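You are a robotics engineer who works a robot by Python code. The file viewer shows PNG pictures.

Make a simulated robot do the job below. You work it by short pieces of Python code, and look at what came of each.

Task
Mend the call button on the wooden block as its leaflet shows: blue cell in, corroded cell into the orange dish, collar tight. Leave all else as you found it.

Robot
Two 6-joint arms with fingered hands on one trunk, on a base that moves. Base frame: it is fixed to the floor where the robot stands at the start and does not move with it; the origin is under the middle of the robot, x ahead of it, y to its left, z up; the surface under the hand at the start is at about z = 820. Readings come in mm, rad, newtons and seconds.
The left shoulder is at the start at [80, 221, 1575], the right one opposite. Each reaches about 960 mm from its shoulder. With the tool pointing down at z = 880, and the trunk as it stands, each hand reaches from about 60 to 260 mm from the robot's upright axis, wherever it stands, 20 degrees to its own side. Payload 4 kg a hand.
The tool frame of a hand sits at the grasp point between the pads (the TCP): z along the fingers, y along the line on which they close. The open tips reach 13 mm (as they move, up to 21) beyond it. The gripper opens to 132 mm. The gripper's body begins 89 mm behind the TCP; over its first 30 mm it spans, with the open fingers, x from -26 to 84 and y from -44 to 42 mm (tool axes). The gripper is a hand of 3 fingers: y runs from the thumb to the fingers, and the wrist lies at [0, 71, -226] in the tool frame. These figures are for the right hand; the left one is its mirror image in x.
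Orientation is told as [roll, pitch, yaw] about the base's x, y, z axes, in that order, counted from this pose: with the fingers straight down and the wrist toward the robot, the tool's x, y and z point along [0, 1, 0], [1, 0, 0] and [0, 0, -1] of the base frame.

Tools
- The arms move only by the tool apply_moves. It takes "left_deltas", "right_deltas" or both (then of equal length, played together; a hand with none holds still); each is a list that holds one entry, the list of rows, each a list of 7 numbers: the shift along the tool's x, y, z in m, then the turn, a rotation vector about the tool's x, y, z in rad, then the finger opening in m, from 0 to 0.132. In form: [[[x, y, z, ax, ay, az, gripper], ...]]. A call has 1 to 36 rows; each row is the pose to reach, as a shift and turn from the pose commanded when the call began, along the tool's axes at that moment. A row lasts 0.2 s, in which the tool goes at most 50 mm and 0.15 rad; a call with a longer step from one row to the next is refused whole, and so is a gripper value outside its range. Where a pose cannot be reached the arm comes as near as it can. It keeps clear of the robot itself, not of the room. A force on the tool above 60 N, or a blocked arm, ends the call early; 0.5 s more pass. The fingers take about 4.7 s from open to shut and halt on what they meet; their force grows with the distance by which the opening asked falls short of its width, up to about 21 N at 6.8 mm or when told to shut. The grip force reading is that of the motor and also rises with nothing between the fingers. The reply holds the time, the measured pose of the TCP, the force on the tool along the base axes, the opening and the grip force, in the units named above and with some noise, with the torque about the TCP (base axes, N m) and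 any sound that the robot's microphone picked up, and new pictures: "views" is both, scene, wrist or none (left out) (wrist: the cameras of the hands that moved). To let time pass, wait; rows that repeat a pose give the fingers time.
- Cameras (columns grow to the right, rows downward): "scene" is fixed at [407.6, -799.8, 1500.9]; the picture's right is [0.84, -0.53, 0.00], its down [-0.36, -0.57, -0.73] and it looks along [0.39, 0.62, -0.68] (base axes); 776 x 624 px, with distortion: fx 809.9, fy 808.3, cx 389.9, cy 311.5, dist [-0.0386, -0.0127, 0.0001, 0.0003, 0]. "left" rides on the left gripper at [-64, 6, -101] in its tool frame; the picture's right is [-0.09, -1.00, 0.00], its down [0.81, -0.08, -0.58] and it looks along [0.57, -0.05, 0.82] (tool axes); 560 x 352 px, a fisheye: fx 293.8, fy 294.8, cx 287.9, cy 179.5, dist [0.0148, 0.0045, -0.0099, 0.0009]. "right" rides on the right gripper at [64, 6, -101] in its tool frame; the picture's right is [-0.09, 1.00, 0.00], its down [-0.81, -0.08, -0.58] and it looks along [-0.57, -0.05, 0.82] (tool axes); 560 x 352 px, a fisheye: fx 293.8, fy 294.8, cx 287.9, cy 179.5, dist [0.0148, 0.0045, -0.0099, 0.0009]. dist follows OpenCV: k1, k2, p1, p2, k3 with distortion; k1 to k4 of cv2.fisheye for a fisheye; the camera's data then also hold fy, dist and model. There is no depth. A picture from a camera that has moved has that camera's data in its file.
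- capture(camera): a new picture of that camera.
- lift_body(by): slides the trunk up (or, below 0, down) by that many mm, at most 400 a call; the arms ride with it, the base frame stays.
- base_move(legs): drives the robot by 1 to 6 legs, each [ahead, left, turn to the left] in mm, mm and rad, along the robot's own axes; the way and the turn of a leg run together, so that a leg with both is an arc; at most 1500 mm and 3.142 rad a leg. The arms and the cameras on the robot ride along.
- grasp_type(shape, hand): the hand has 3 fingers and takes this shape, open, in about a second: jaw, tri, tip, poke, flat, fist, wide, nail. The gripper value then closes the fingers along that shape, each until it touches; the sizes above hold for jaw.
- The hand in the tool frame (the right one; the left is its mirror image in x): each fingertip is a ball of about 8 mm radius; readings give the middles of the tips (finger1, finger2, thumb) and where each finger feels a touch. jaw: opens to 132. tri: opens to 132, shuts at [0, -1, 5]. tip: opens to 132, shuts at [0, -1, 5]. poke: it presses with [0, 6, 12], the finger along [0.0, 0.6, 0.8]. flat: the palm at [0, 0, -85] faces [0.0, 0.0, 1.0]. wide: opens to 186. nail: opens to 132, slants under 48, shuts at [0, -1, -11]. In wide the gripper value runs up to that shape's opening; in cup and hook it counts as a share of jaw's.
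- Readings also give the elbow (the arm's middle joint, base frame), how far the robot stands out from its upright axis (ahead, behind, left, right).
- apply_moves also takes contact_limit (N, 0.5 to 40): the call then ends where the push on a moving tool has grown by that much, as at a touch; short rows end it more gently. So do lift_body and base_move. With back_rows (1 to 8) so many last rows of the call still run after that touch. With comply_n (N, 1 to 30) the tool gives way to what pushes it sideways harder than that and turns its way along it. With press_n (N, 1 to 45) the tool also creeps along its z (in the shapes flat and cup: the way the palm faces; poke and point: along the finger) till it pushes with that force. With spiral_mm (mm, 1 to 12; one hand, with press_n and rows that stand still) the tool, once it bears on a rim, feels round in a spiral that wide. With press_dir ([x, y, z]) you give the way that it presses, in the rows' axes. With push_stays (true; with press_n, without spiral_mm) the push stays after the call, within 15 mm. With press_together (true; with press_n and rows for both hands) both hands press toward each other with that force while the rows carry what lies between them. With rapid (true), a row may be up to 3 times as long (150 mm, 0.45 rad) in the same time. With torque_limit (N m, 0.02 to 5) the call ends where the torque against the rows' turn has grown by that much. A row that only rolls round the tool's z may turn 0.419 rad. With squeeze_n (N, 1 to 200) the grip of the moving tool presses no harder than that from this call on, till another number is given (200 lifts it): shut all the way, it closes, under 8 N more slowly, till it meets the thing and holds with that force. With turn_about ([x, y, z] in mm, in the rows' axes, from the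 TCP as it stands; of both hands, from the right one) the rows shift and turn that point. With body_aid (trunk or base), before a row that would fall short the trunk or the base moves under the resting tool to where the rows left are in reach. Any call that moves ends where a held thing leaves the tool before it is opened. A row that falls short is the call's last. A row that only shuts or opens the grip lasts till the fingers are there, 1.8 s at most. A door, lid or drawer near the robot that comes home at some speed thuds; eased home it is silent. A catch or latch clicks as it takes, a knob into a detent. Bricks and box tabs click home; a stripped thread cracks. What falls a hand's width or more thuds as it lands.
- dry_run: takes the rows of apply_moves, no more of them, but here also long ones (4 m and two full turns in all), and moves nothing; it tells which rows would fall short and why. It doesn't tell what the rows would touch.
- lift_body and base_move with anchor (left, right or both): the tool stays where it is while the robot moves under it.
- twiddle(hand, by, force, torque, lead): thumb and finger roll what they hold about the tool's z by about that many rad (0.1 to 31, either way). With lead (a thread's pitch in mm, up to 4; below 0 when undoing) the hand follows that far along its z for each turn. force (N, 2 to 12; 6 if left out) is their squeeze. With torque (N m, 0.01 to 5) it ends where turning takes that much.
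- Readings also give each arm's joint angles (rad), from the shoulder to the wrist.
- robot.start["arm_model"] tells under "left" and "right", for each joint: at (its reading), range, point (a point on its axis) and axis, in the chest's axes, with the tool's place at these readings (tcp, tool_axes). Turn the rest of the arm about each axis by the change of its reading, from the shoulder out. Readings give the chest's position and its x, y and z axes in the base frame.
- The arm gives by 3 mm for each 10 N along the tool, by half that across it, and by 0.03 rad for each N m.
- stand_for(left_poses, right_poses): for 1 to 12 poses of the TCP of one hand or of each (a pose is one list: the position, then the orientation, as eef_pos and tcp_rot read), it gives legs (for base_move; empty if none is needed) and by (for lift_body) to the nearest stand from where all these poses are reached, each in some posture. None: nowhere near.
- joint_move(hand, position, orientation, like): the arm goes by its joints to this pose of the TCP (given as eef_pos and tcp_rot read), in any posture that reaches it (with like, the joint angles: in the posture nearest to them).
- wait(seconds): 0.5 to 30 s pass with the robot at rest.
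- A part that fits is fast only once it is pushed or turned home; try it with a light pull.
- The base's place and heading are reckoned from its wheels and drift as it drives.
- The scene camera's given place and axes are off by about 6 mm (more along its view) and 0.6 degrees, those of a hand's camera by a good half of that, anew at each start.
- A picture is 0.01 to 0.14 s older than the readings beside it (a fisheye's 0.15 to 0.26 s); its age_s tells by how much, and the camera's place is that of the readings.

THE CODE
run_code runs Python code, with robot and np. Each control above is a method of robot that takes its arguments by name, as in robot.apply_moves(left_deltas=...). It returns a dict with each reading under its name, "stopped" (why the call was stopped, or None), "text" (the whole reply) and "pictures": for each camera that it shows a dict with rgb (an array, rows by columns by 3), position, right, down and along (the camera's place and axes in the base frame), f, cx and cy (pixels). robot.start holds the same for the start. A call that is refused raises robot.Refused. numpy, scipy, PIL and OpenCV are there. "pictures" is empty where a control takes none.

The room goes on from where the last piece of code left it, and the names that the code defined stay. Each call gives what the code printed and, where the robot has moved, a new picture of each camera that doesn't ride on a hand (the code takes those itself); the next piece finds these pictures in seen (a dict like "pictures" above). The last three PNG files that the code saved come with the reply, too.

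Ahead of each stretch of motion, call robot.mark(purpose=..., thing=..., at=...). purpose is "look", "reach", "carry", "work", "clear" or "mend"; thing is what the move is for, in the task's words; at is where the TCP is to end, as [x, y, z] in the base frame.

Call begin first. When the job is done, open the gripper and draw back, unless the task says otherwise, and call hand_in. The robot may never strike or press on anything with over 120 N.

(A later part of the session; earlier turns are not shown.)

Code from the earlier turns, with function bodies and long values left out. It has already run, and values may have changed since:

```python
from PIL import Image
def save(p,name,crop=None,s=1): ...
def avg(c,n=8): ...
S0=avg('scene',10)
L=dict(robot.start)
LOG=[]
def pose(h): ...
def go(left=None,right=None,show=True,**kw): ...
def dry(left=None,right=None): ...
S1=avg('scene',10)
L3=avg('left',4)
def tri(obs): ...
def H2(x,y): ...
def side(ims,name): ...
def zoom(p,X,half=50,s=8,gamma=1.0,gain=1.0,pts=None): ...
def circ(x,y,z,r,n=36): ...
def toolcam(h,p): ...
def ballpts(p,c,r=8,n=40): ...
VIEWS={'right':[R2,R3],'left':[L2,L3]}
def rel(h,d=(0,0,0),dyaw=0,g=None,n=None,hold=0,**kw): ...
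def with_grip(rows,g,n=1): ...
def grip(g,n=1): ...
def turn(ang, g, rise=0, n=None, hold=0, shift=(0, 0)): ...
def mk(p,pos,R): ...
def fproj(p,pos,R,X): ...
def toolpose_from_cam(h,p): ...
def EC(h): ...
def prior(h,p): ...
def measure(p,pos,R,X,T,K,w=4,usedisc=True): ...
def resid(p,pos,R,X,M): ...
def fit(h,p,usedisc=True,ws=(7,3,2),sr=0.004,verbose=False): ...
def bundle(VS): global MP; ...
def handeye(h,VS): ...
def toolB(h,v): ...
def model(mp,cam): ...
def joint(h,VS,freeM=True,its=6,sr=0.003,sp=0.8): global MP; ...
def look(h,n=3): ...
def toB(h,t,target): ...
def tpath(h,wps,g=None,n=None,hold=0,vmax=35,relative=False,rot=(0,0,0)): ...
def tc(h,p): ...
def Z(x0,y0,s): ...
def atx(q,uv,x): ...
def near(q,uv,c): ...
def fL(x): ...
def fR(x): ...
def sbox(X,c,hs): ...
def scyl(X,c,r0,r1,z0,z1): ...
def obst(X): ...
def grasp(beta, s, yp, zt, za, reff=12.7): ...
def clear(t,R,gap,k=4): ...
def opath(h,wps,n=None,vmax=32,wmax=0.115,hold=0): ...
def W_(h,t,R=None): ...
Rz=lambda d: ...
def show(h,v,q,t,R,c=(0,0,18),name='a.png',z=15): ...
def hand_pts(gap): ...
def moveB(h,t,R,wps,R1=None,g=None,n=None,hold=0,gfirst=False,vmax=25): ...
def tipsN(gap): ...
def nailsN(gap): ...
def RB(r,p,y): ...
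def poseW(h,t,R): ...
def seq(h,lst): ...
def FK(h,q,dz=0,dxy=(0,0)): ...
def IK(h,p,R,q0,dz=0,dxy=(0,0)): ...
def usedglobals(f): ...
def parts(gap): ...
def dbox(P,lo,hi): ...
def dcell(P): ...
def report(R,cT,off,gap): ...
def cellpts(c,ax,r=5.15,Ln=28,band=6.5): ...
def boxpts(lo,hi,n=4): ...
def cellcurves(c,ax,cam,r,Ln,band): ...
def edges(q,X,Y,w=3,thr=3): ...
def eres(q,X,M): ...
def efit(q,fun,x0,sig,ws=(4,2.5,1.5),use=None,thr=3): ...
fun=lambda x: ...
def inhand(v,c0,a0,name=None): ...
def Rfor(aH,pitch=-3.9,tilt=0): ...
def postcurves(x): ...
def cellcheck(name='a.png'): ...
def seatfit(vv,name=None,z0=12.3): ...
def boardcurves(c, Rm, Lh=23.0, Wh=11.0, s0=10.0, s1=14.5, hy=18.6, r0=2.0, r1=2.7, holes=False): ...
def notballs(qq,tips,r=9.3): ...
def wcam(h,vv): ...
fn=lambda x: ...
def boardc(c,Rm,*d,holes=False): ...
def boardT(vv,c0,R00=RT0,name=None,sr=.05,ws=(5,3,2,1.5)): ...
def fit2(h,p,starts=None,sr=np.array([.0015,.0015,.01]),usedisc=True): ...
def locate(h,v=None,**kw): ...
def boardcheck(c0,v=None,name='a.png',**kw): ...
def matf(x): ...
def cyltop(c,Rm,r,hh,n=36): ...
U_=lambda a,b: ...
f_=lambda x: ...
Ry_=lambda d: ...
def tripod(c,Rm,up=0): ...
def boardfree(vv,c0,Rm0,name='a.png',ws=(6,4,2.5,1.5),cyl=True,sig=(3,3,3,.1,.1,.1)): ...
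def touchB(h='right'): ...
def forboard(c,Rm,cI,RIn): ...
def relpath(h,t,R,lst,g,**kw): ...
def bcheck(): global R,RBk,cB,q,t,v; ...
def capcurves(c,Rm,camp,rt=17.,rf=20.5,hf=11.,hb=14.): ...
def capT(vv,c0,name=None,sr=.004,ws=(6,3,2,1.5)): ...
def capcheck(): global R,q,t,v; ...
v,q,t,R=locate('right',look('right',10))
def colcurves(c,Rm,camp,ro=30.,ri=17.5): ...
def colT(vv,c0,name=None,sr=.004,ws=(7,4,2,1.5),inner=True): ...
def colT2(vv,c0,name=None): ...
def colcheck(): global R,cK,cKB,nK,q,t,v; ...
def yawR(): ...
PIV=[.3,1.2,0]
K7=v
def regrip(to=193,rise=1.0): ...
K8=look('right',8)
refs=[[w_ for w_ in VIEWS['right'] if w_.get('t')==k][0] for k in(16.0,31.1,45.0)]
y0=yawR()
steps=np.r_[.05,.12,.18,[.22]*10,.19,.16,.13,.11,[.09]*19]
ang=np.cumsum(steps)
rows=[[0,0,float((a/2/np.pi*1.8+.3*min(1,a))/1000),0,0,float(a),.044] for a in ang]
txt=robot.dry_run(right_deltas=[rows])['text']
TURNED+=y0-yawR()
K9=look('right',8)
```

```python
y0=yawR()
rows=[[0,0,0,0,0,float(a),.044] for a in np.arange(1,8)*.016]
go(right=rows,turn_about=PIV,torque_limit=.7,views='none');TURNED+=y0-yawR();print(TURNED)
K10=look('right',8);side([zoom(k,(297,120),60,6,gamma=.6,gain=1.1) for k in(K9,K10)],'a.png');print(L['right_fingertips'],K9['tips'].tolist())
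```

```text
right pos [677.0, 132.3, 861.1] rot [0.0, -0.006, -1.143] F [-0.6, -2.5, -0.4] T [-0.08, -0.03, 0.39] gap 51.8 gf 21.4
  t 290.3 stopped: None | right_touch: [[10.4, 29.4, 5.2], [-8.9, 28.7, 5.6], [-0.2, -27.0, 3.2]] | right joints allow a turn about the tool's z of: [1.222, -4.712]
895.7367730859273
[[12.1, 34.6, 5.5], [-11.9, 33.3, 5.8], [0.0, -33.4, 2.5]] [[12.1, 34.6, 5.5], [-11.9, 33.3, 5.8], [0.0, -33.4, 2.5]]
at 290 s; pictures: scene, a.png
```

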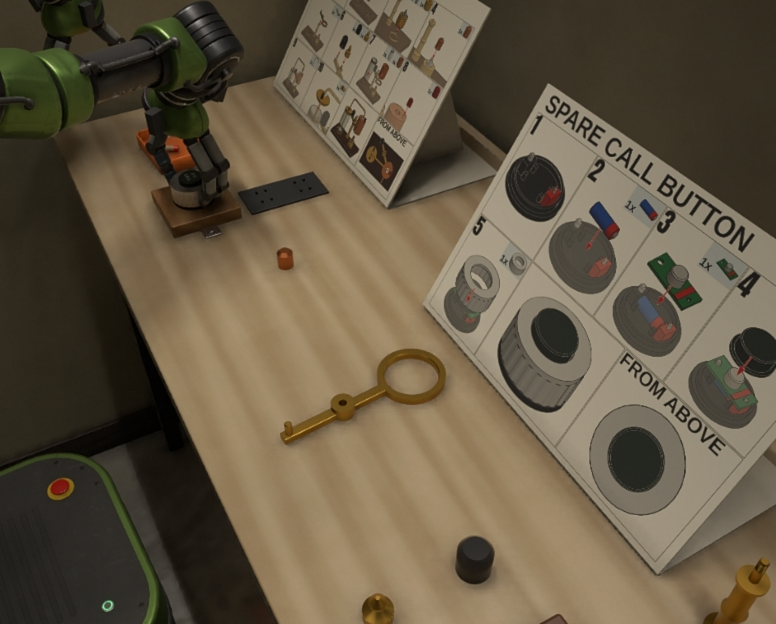

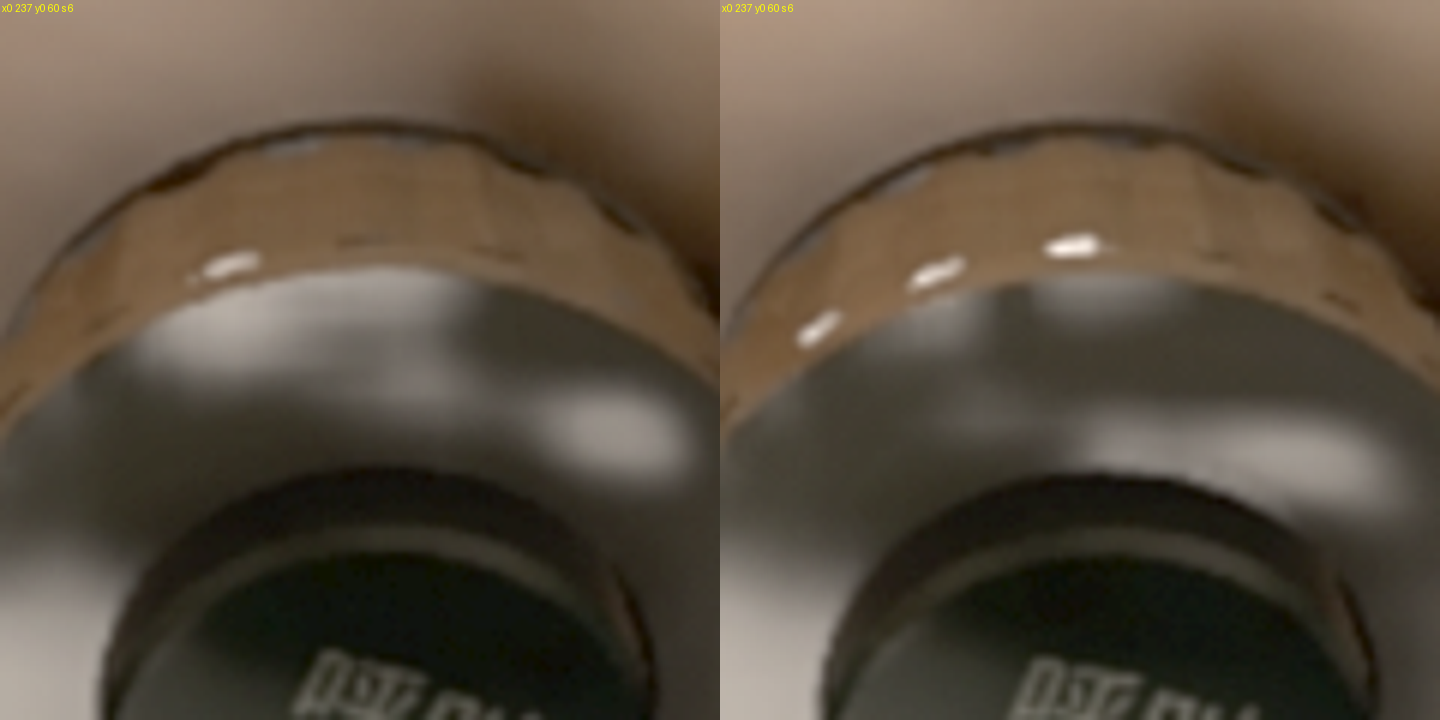

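```python
y0=yawR()
rows=[[0,0,0,0,0,float(a),.044] for a in np.arange(1,9)*.015]
go(right=rows,turn_about=PIV,torque_limit=.35,views='none');TURNED+=y0-yawR();print(TURNED)
K11=look('right',8);side([zoom(k,(297,120),60,6,gamma=.6,gain=1.1) for k in(K10,K11)],'a.png');print(L['right_fingertips'])
```

```text
right pos [677.2, 132.3, 861.2] rot [-0.004, -0.005, -1.26] F [-0.3, 0.0, 0.1] T [-0.04, -0.01, 0.37] gap 51.8 gf 20.5
  t 292.5 stopped: None | right_touch: [[10.2, 29.1, 4.3], [-9.0, 28.9, 4.3], [0.1, -28.0, 2.7]] | right joints allow a turn about the tool's z of: [1.222, -4.887]
902.440379288958
[[12.1, 33.8, 5.1], [-11.9, 33.3, 5.8], [0.0, -33.4, 2.5]]
at 293 s; pictures: scene, a.png
```

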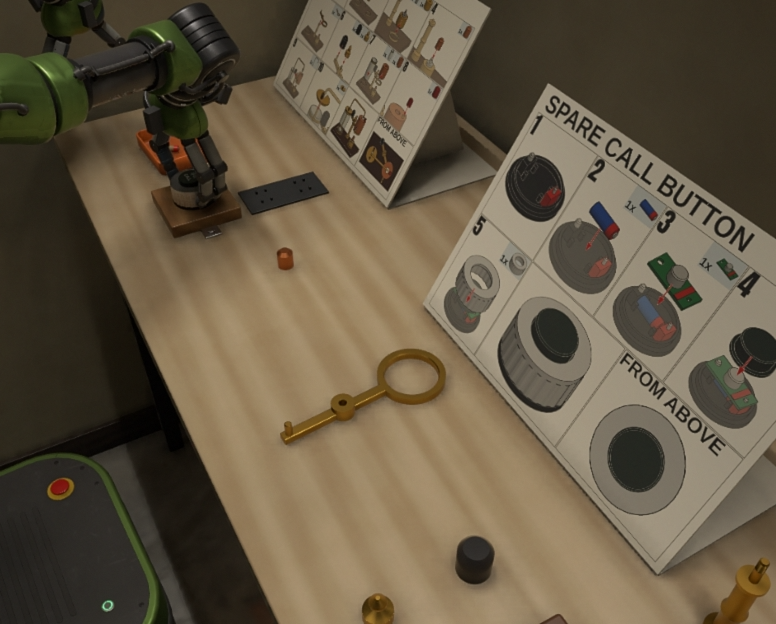

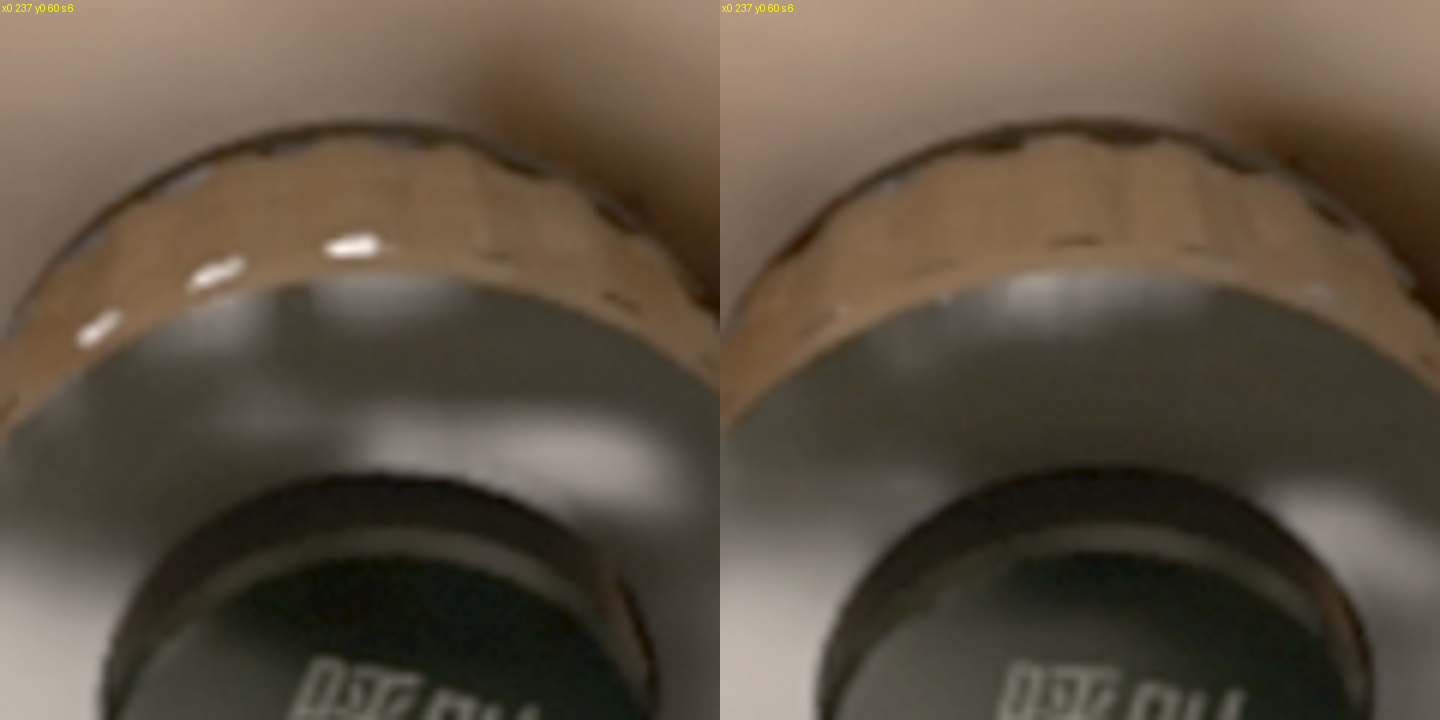

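```python
y0=yawR()
rows=[[0,0,0,0,0,float(a),.044] for a in np.arange(1,20)*.02]
go(right=rows,turn_about=PIV,torque_limit=.3,views='none');TURNED+=y0-yawR();print(TURNED)
K12=look('right',8);side([zoom(k,(297,120),60,6,gamma=.6,gain=1.1) for k in(K11,K12)],'a.png');print(L['right_fingertips'])
side([zoom(k,(297,120),60,6,gamma=.6,gain=1.1) for k in(refs[0],[w_ for w_ in VIEWS['right'] if w_.get('t')==18.5][0])],'b.png')
```

```text
right pos [676.7, 133.2, 861.7] rot [-0.006, -0.003, -1.318] F [-0.4, 1.1, 0.5] T [-0.02, 0.02, 0.42] gap 51.5 gf 20.8
  t 294.3 stopped: stopped in row 5 (right hand): the torque grew by the amount asked; the commanded pose is now the measured one | right_touch: [[10.7, 29.0, 4.3], [-8.5, 28.9, 4.9], [-0.2, -27.2, 3.2]] | right joints allow a turn about the tool's z of: [1.047, -4.887] | stopped in row 5 (right hand): the torque grew by the amount asked; the commanded pose is now the measured one
905.7635345007168
[[12.1, 33.8, 5.1], [-11.9, 33.3, 5.8], [0.0, -33.4, 2.5]]
at 294 s; pictures: scene, a.png, b.png
```

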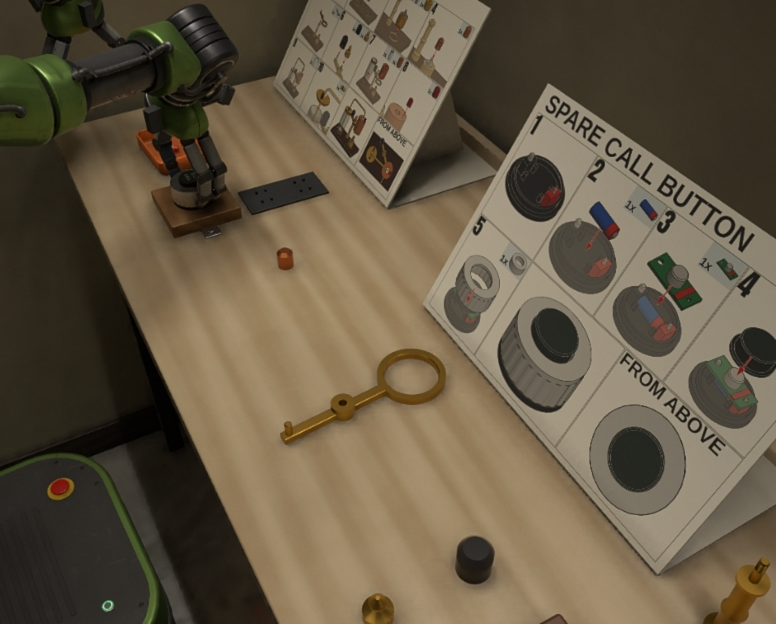

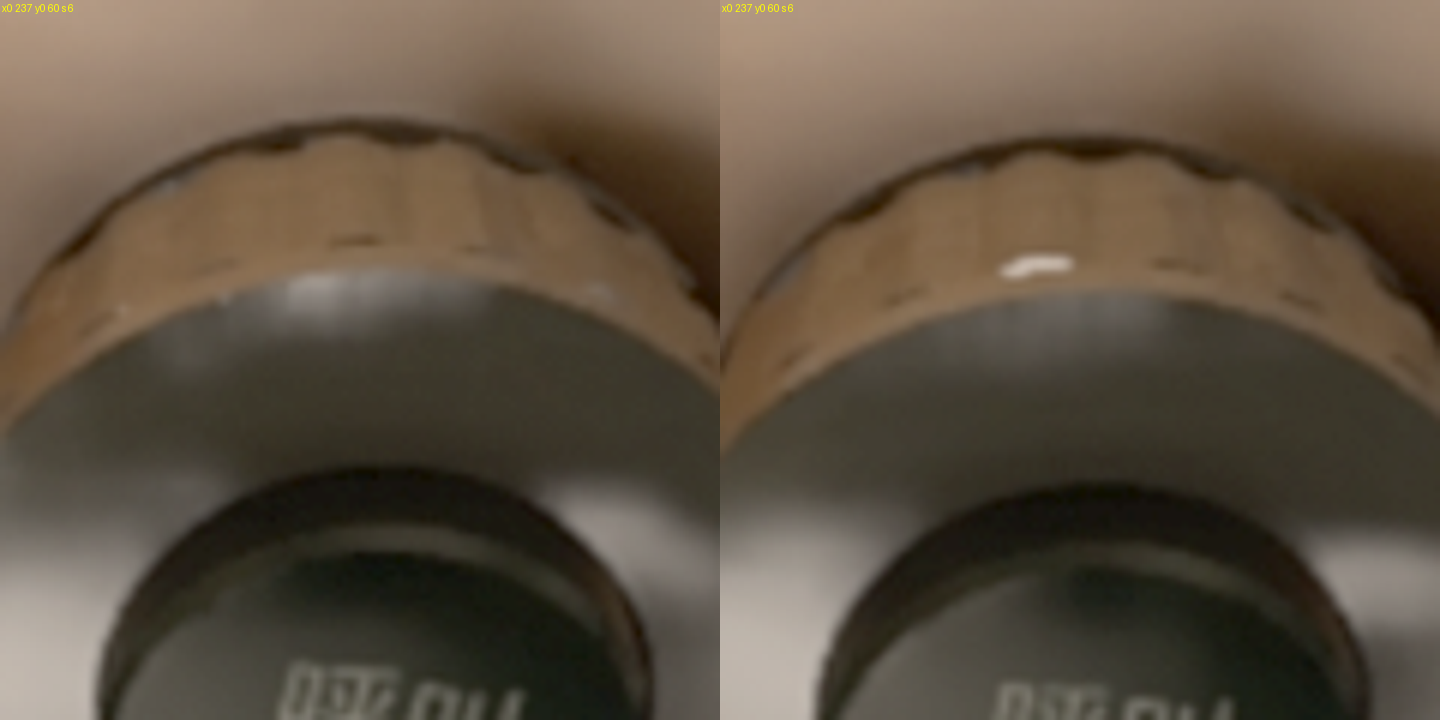

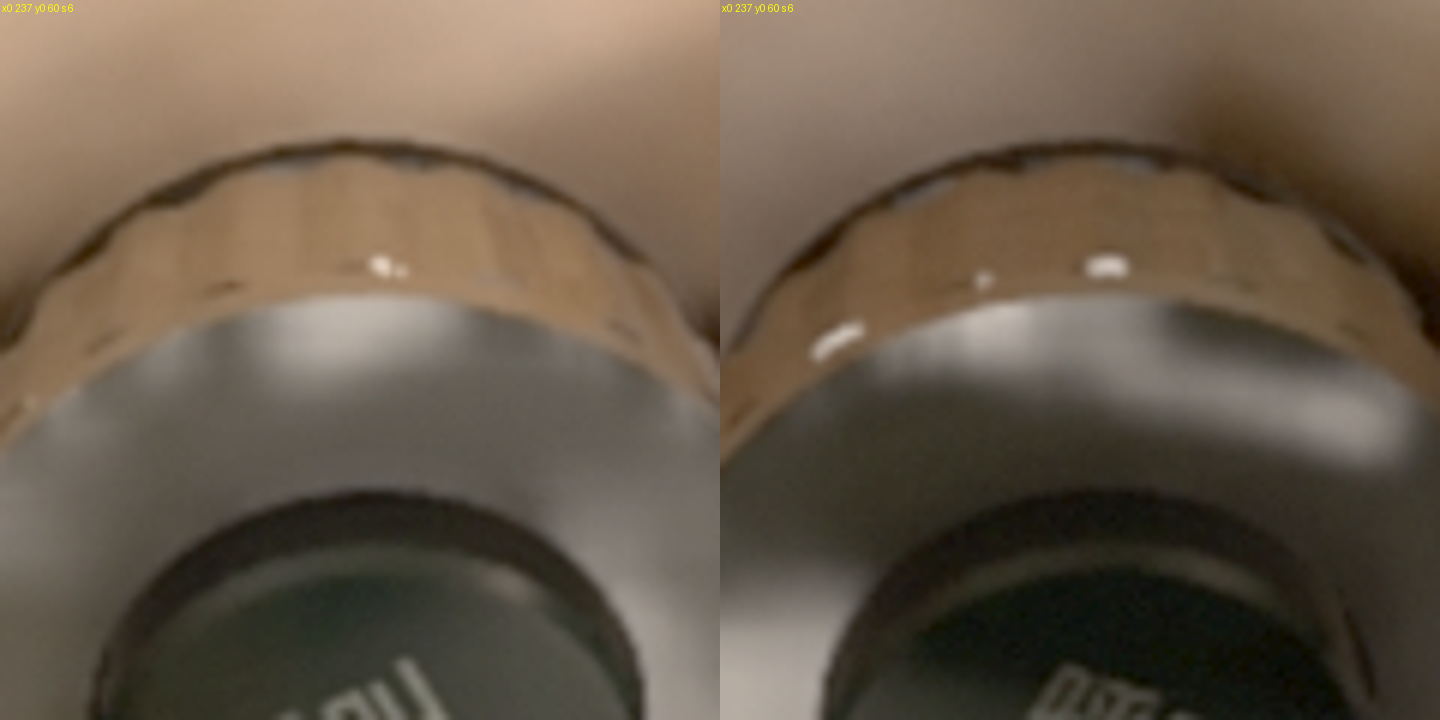

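```python
pp,RR_=pose('right');y0=yawR()
rows=opath('right',[(pp+[0,0,45],RB(0,0,y0),100),(np.array([655,70,930.]),RB(0,0,-85),132),(np.array([590,-130,945.]),RB(0,0,-100),132)],n=14,hold=2)
rows=grip(68,1)+[r[:6]+[min(132,72+5*i)/1000] for i,r in enumerate(rows)]
txt=robot.dry_run(right_deltas=[rows])['text'];print(txt);assert txt.startswith('every row')
print(np.array([pp+RR_@np.array(r[:3])*1000 for r in rows]).round(0).tolist())
robot.mark(purpose='clear',thing='collar',at=[590.,-130.,945.])
go(right=rows,views='none')
LPF=look('left',12);RF=look('right',8);SF=avg('scene',12)
side([zoom(k,(249,292),30,11,gamma=.5,gain=1.2) for k in(L3,LPF)],'a.png')
side([zoom(k,(195,192),36,9,gamma=.6,gain=1.2) for k in(S1,SF)],'b.png')
side([Image.fromarray(k['rgb']) for k in(S0,SF)],'c.png')
```

```text
every row is in reach
right fingertips at the last pose, as now bent (base frame): [[592.0, -164.0, 939.0], [569.0, -160.0, 938.0], [593.0, -96.0, 941.0]]
[[677.0, 133.0, 862.0], [677.0, 133.0, 868.0], [677.0, 133.0, 886.0], [676.0, 132.0, 911.0], [668.0, 107.0, 922.0], [659.0, 81.0, 928.0], [650.0, 54.0, 932.0], [641.0, 27.0, 936.0], [632.0, -0.0, 939.0], [623.0, -28.0, 941.0], [614.0, -55.0, 943.0], [605.0, -82.0, 944.0], [597.0, -107.0, 945.0], [592.0, -124.0, 945.0], [590.0, -130.0, 945.0], [590.0, -130.0, 945.0], [590.0, -130.0, 945.0]]
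right pos [587.6, -128.7, 943.5] rot [0.008, 0.004, -1.756] F [0.7, 0.5, 0.6] T [0.0, 0.0, -0.01] gap 131.9 gf 0.0
  t 299.2 stopped: None | left_mean force: [-0.2, 0.01, 0.26] | right_mean force: [0.07, -0.21, 0.11] | right joints allow a turn about the tool's z of: [1.222, -0.349]
at 299 s; pictures: scene, a.png, b.png, c.png
```

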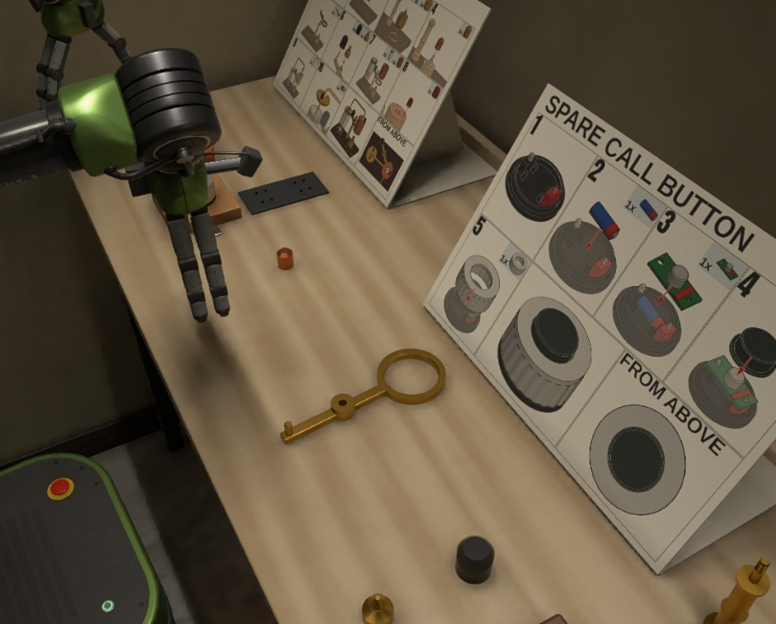

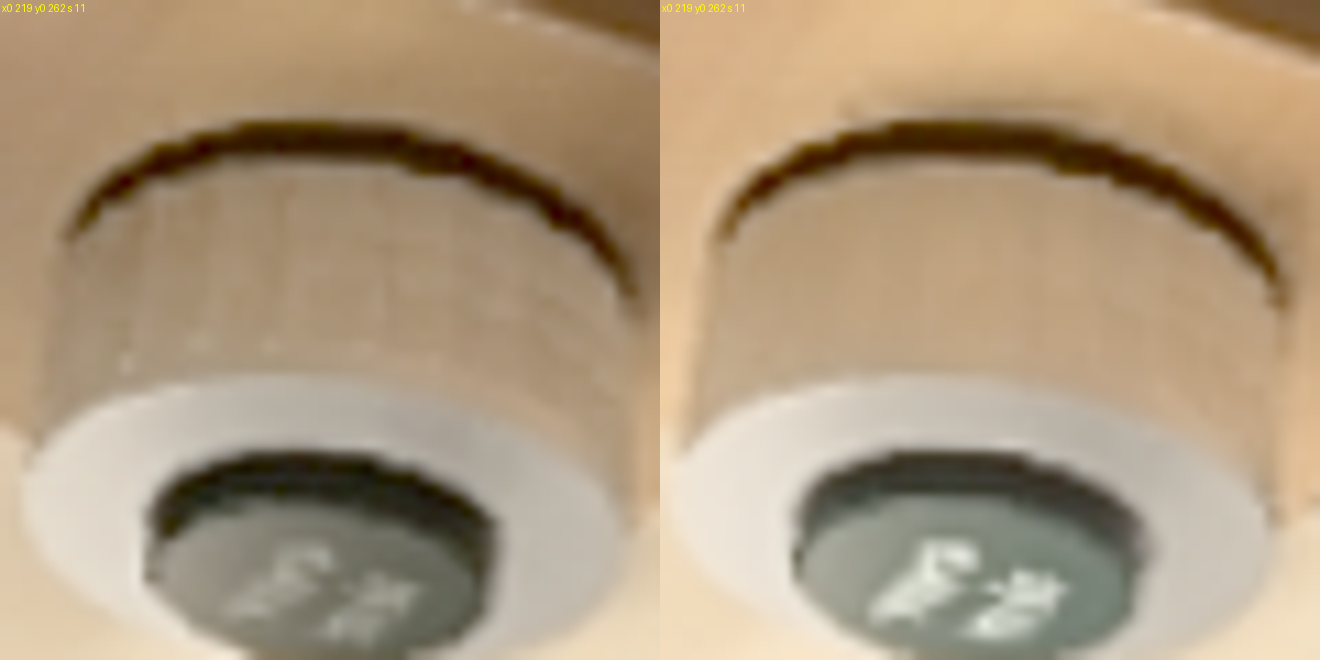

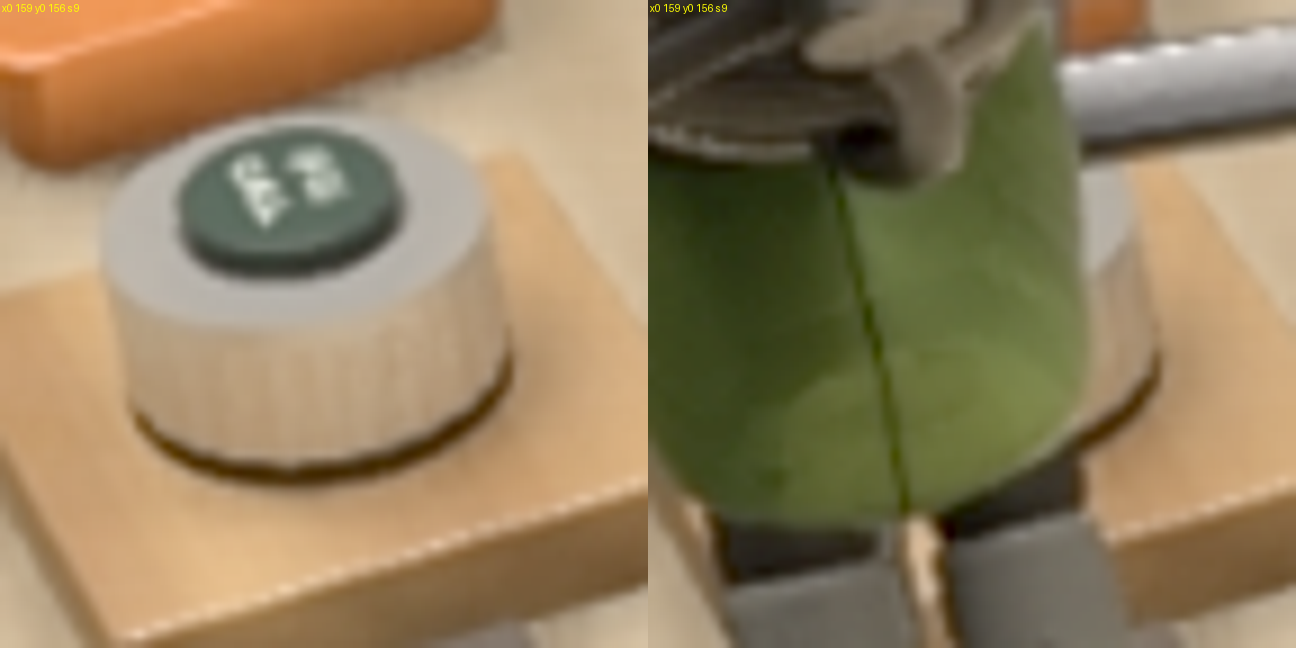

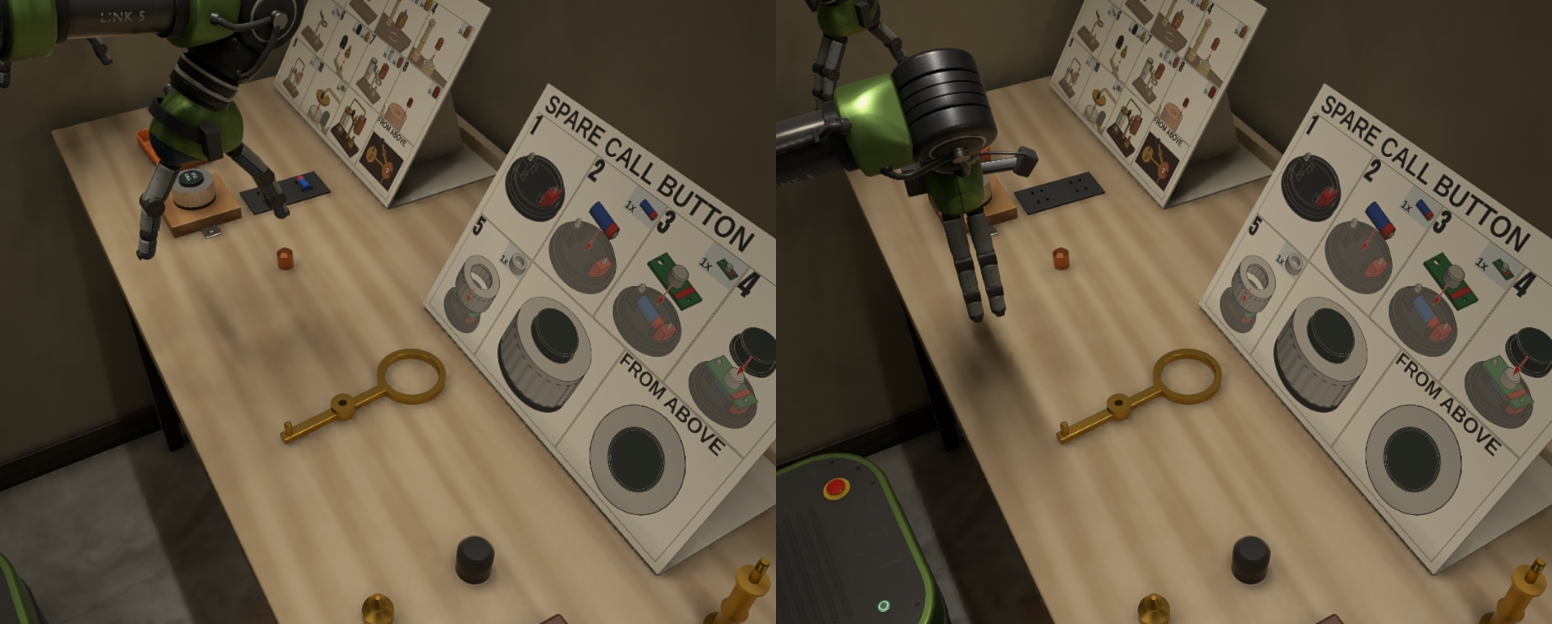

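```python
save(LPF,'l.png',s=2)
print(L['left_finger_gap'],L['right_finger_gap'],[l for e in LOG for l in e['text'].split('\n') if 'sound' in l.lower() or 'crack' in l.lower() or 'thud' in l.lower()])
```

```text
131.7 131.9 []
at 299 s; pictures: l.png
```

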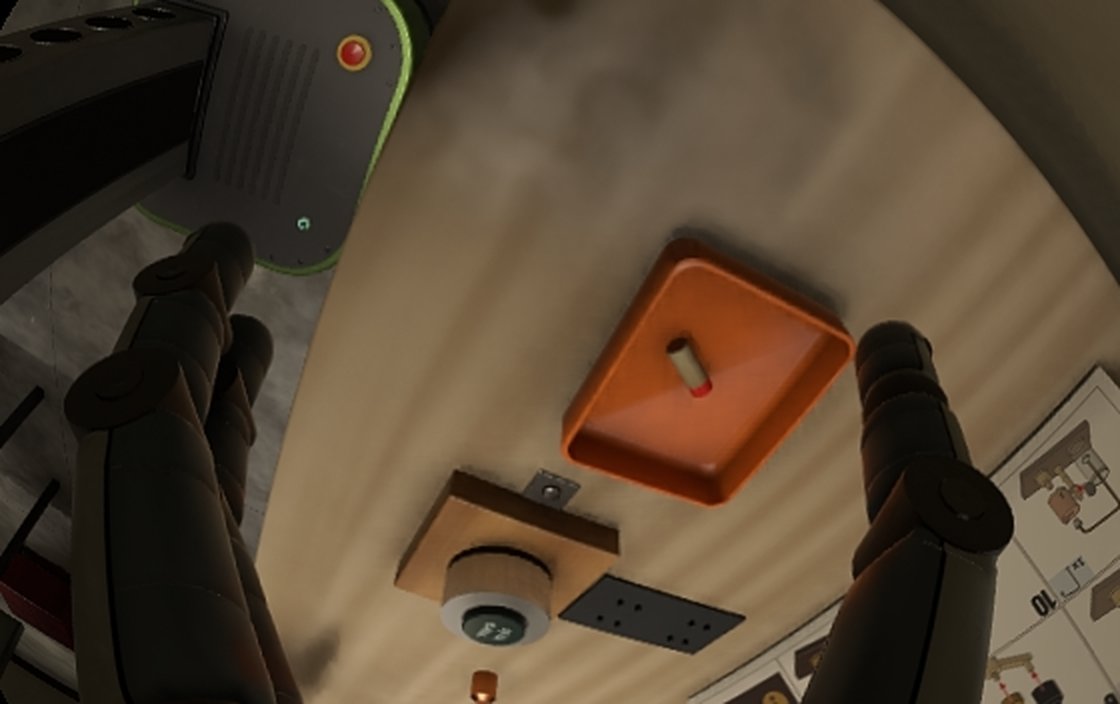

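Request:
hand_in()

```text
Handed in.
```

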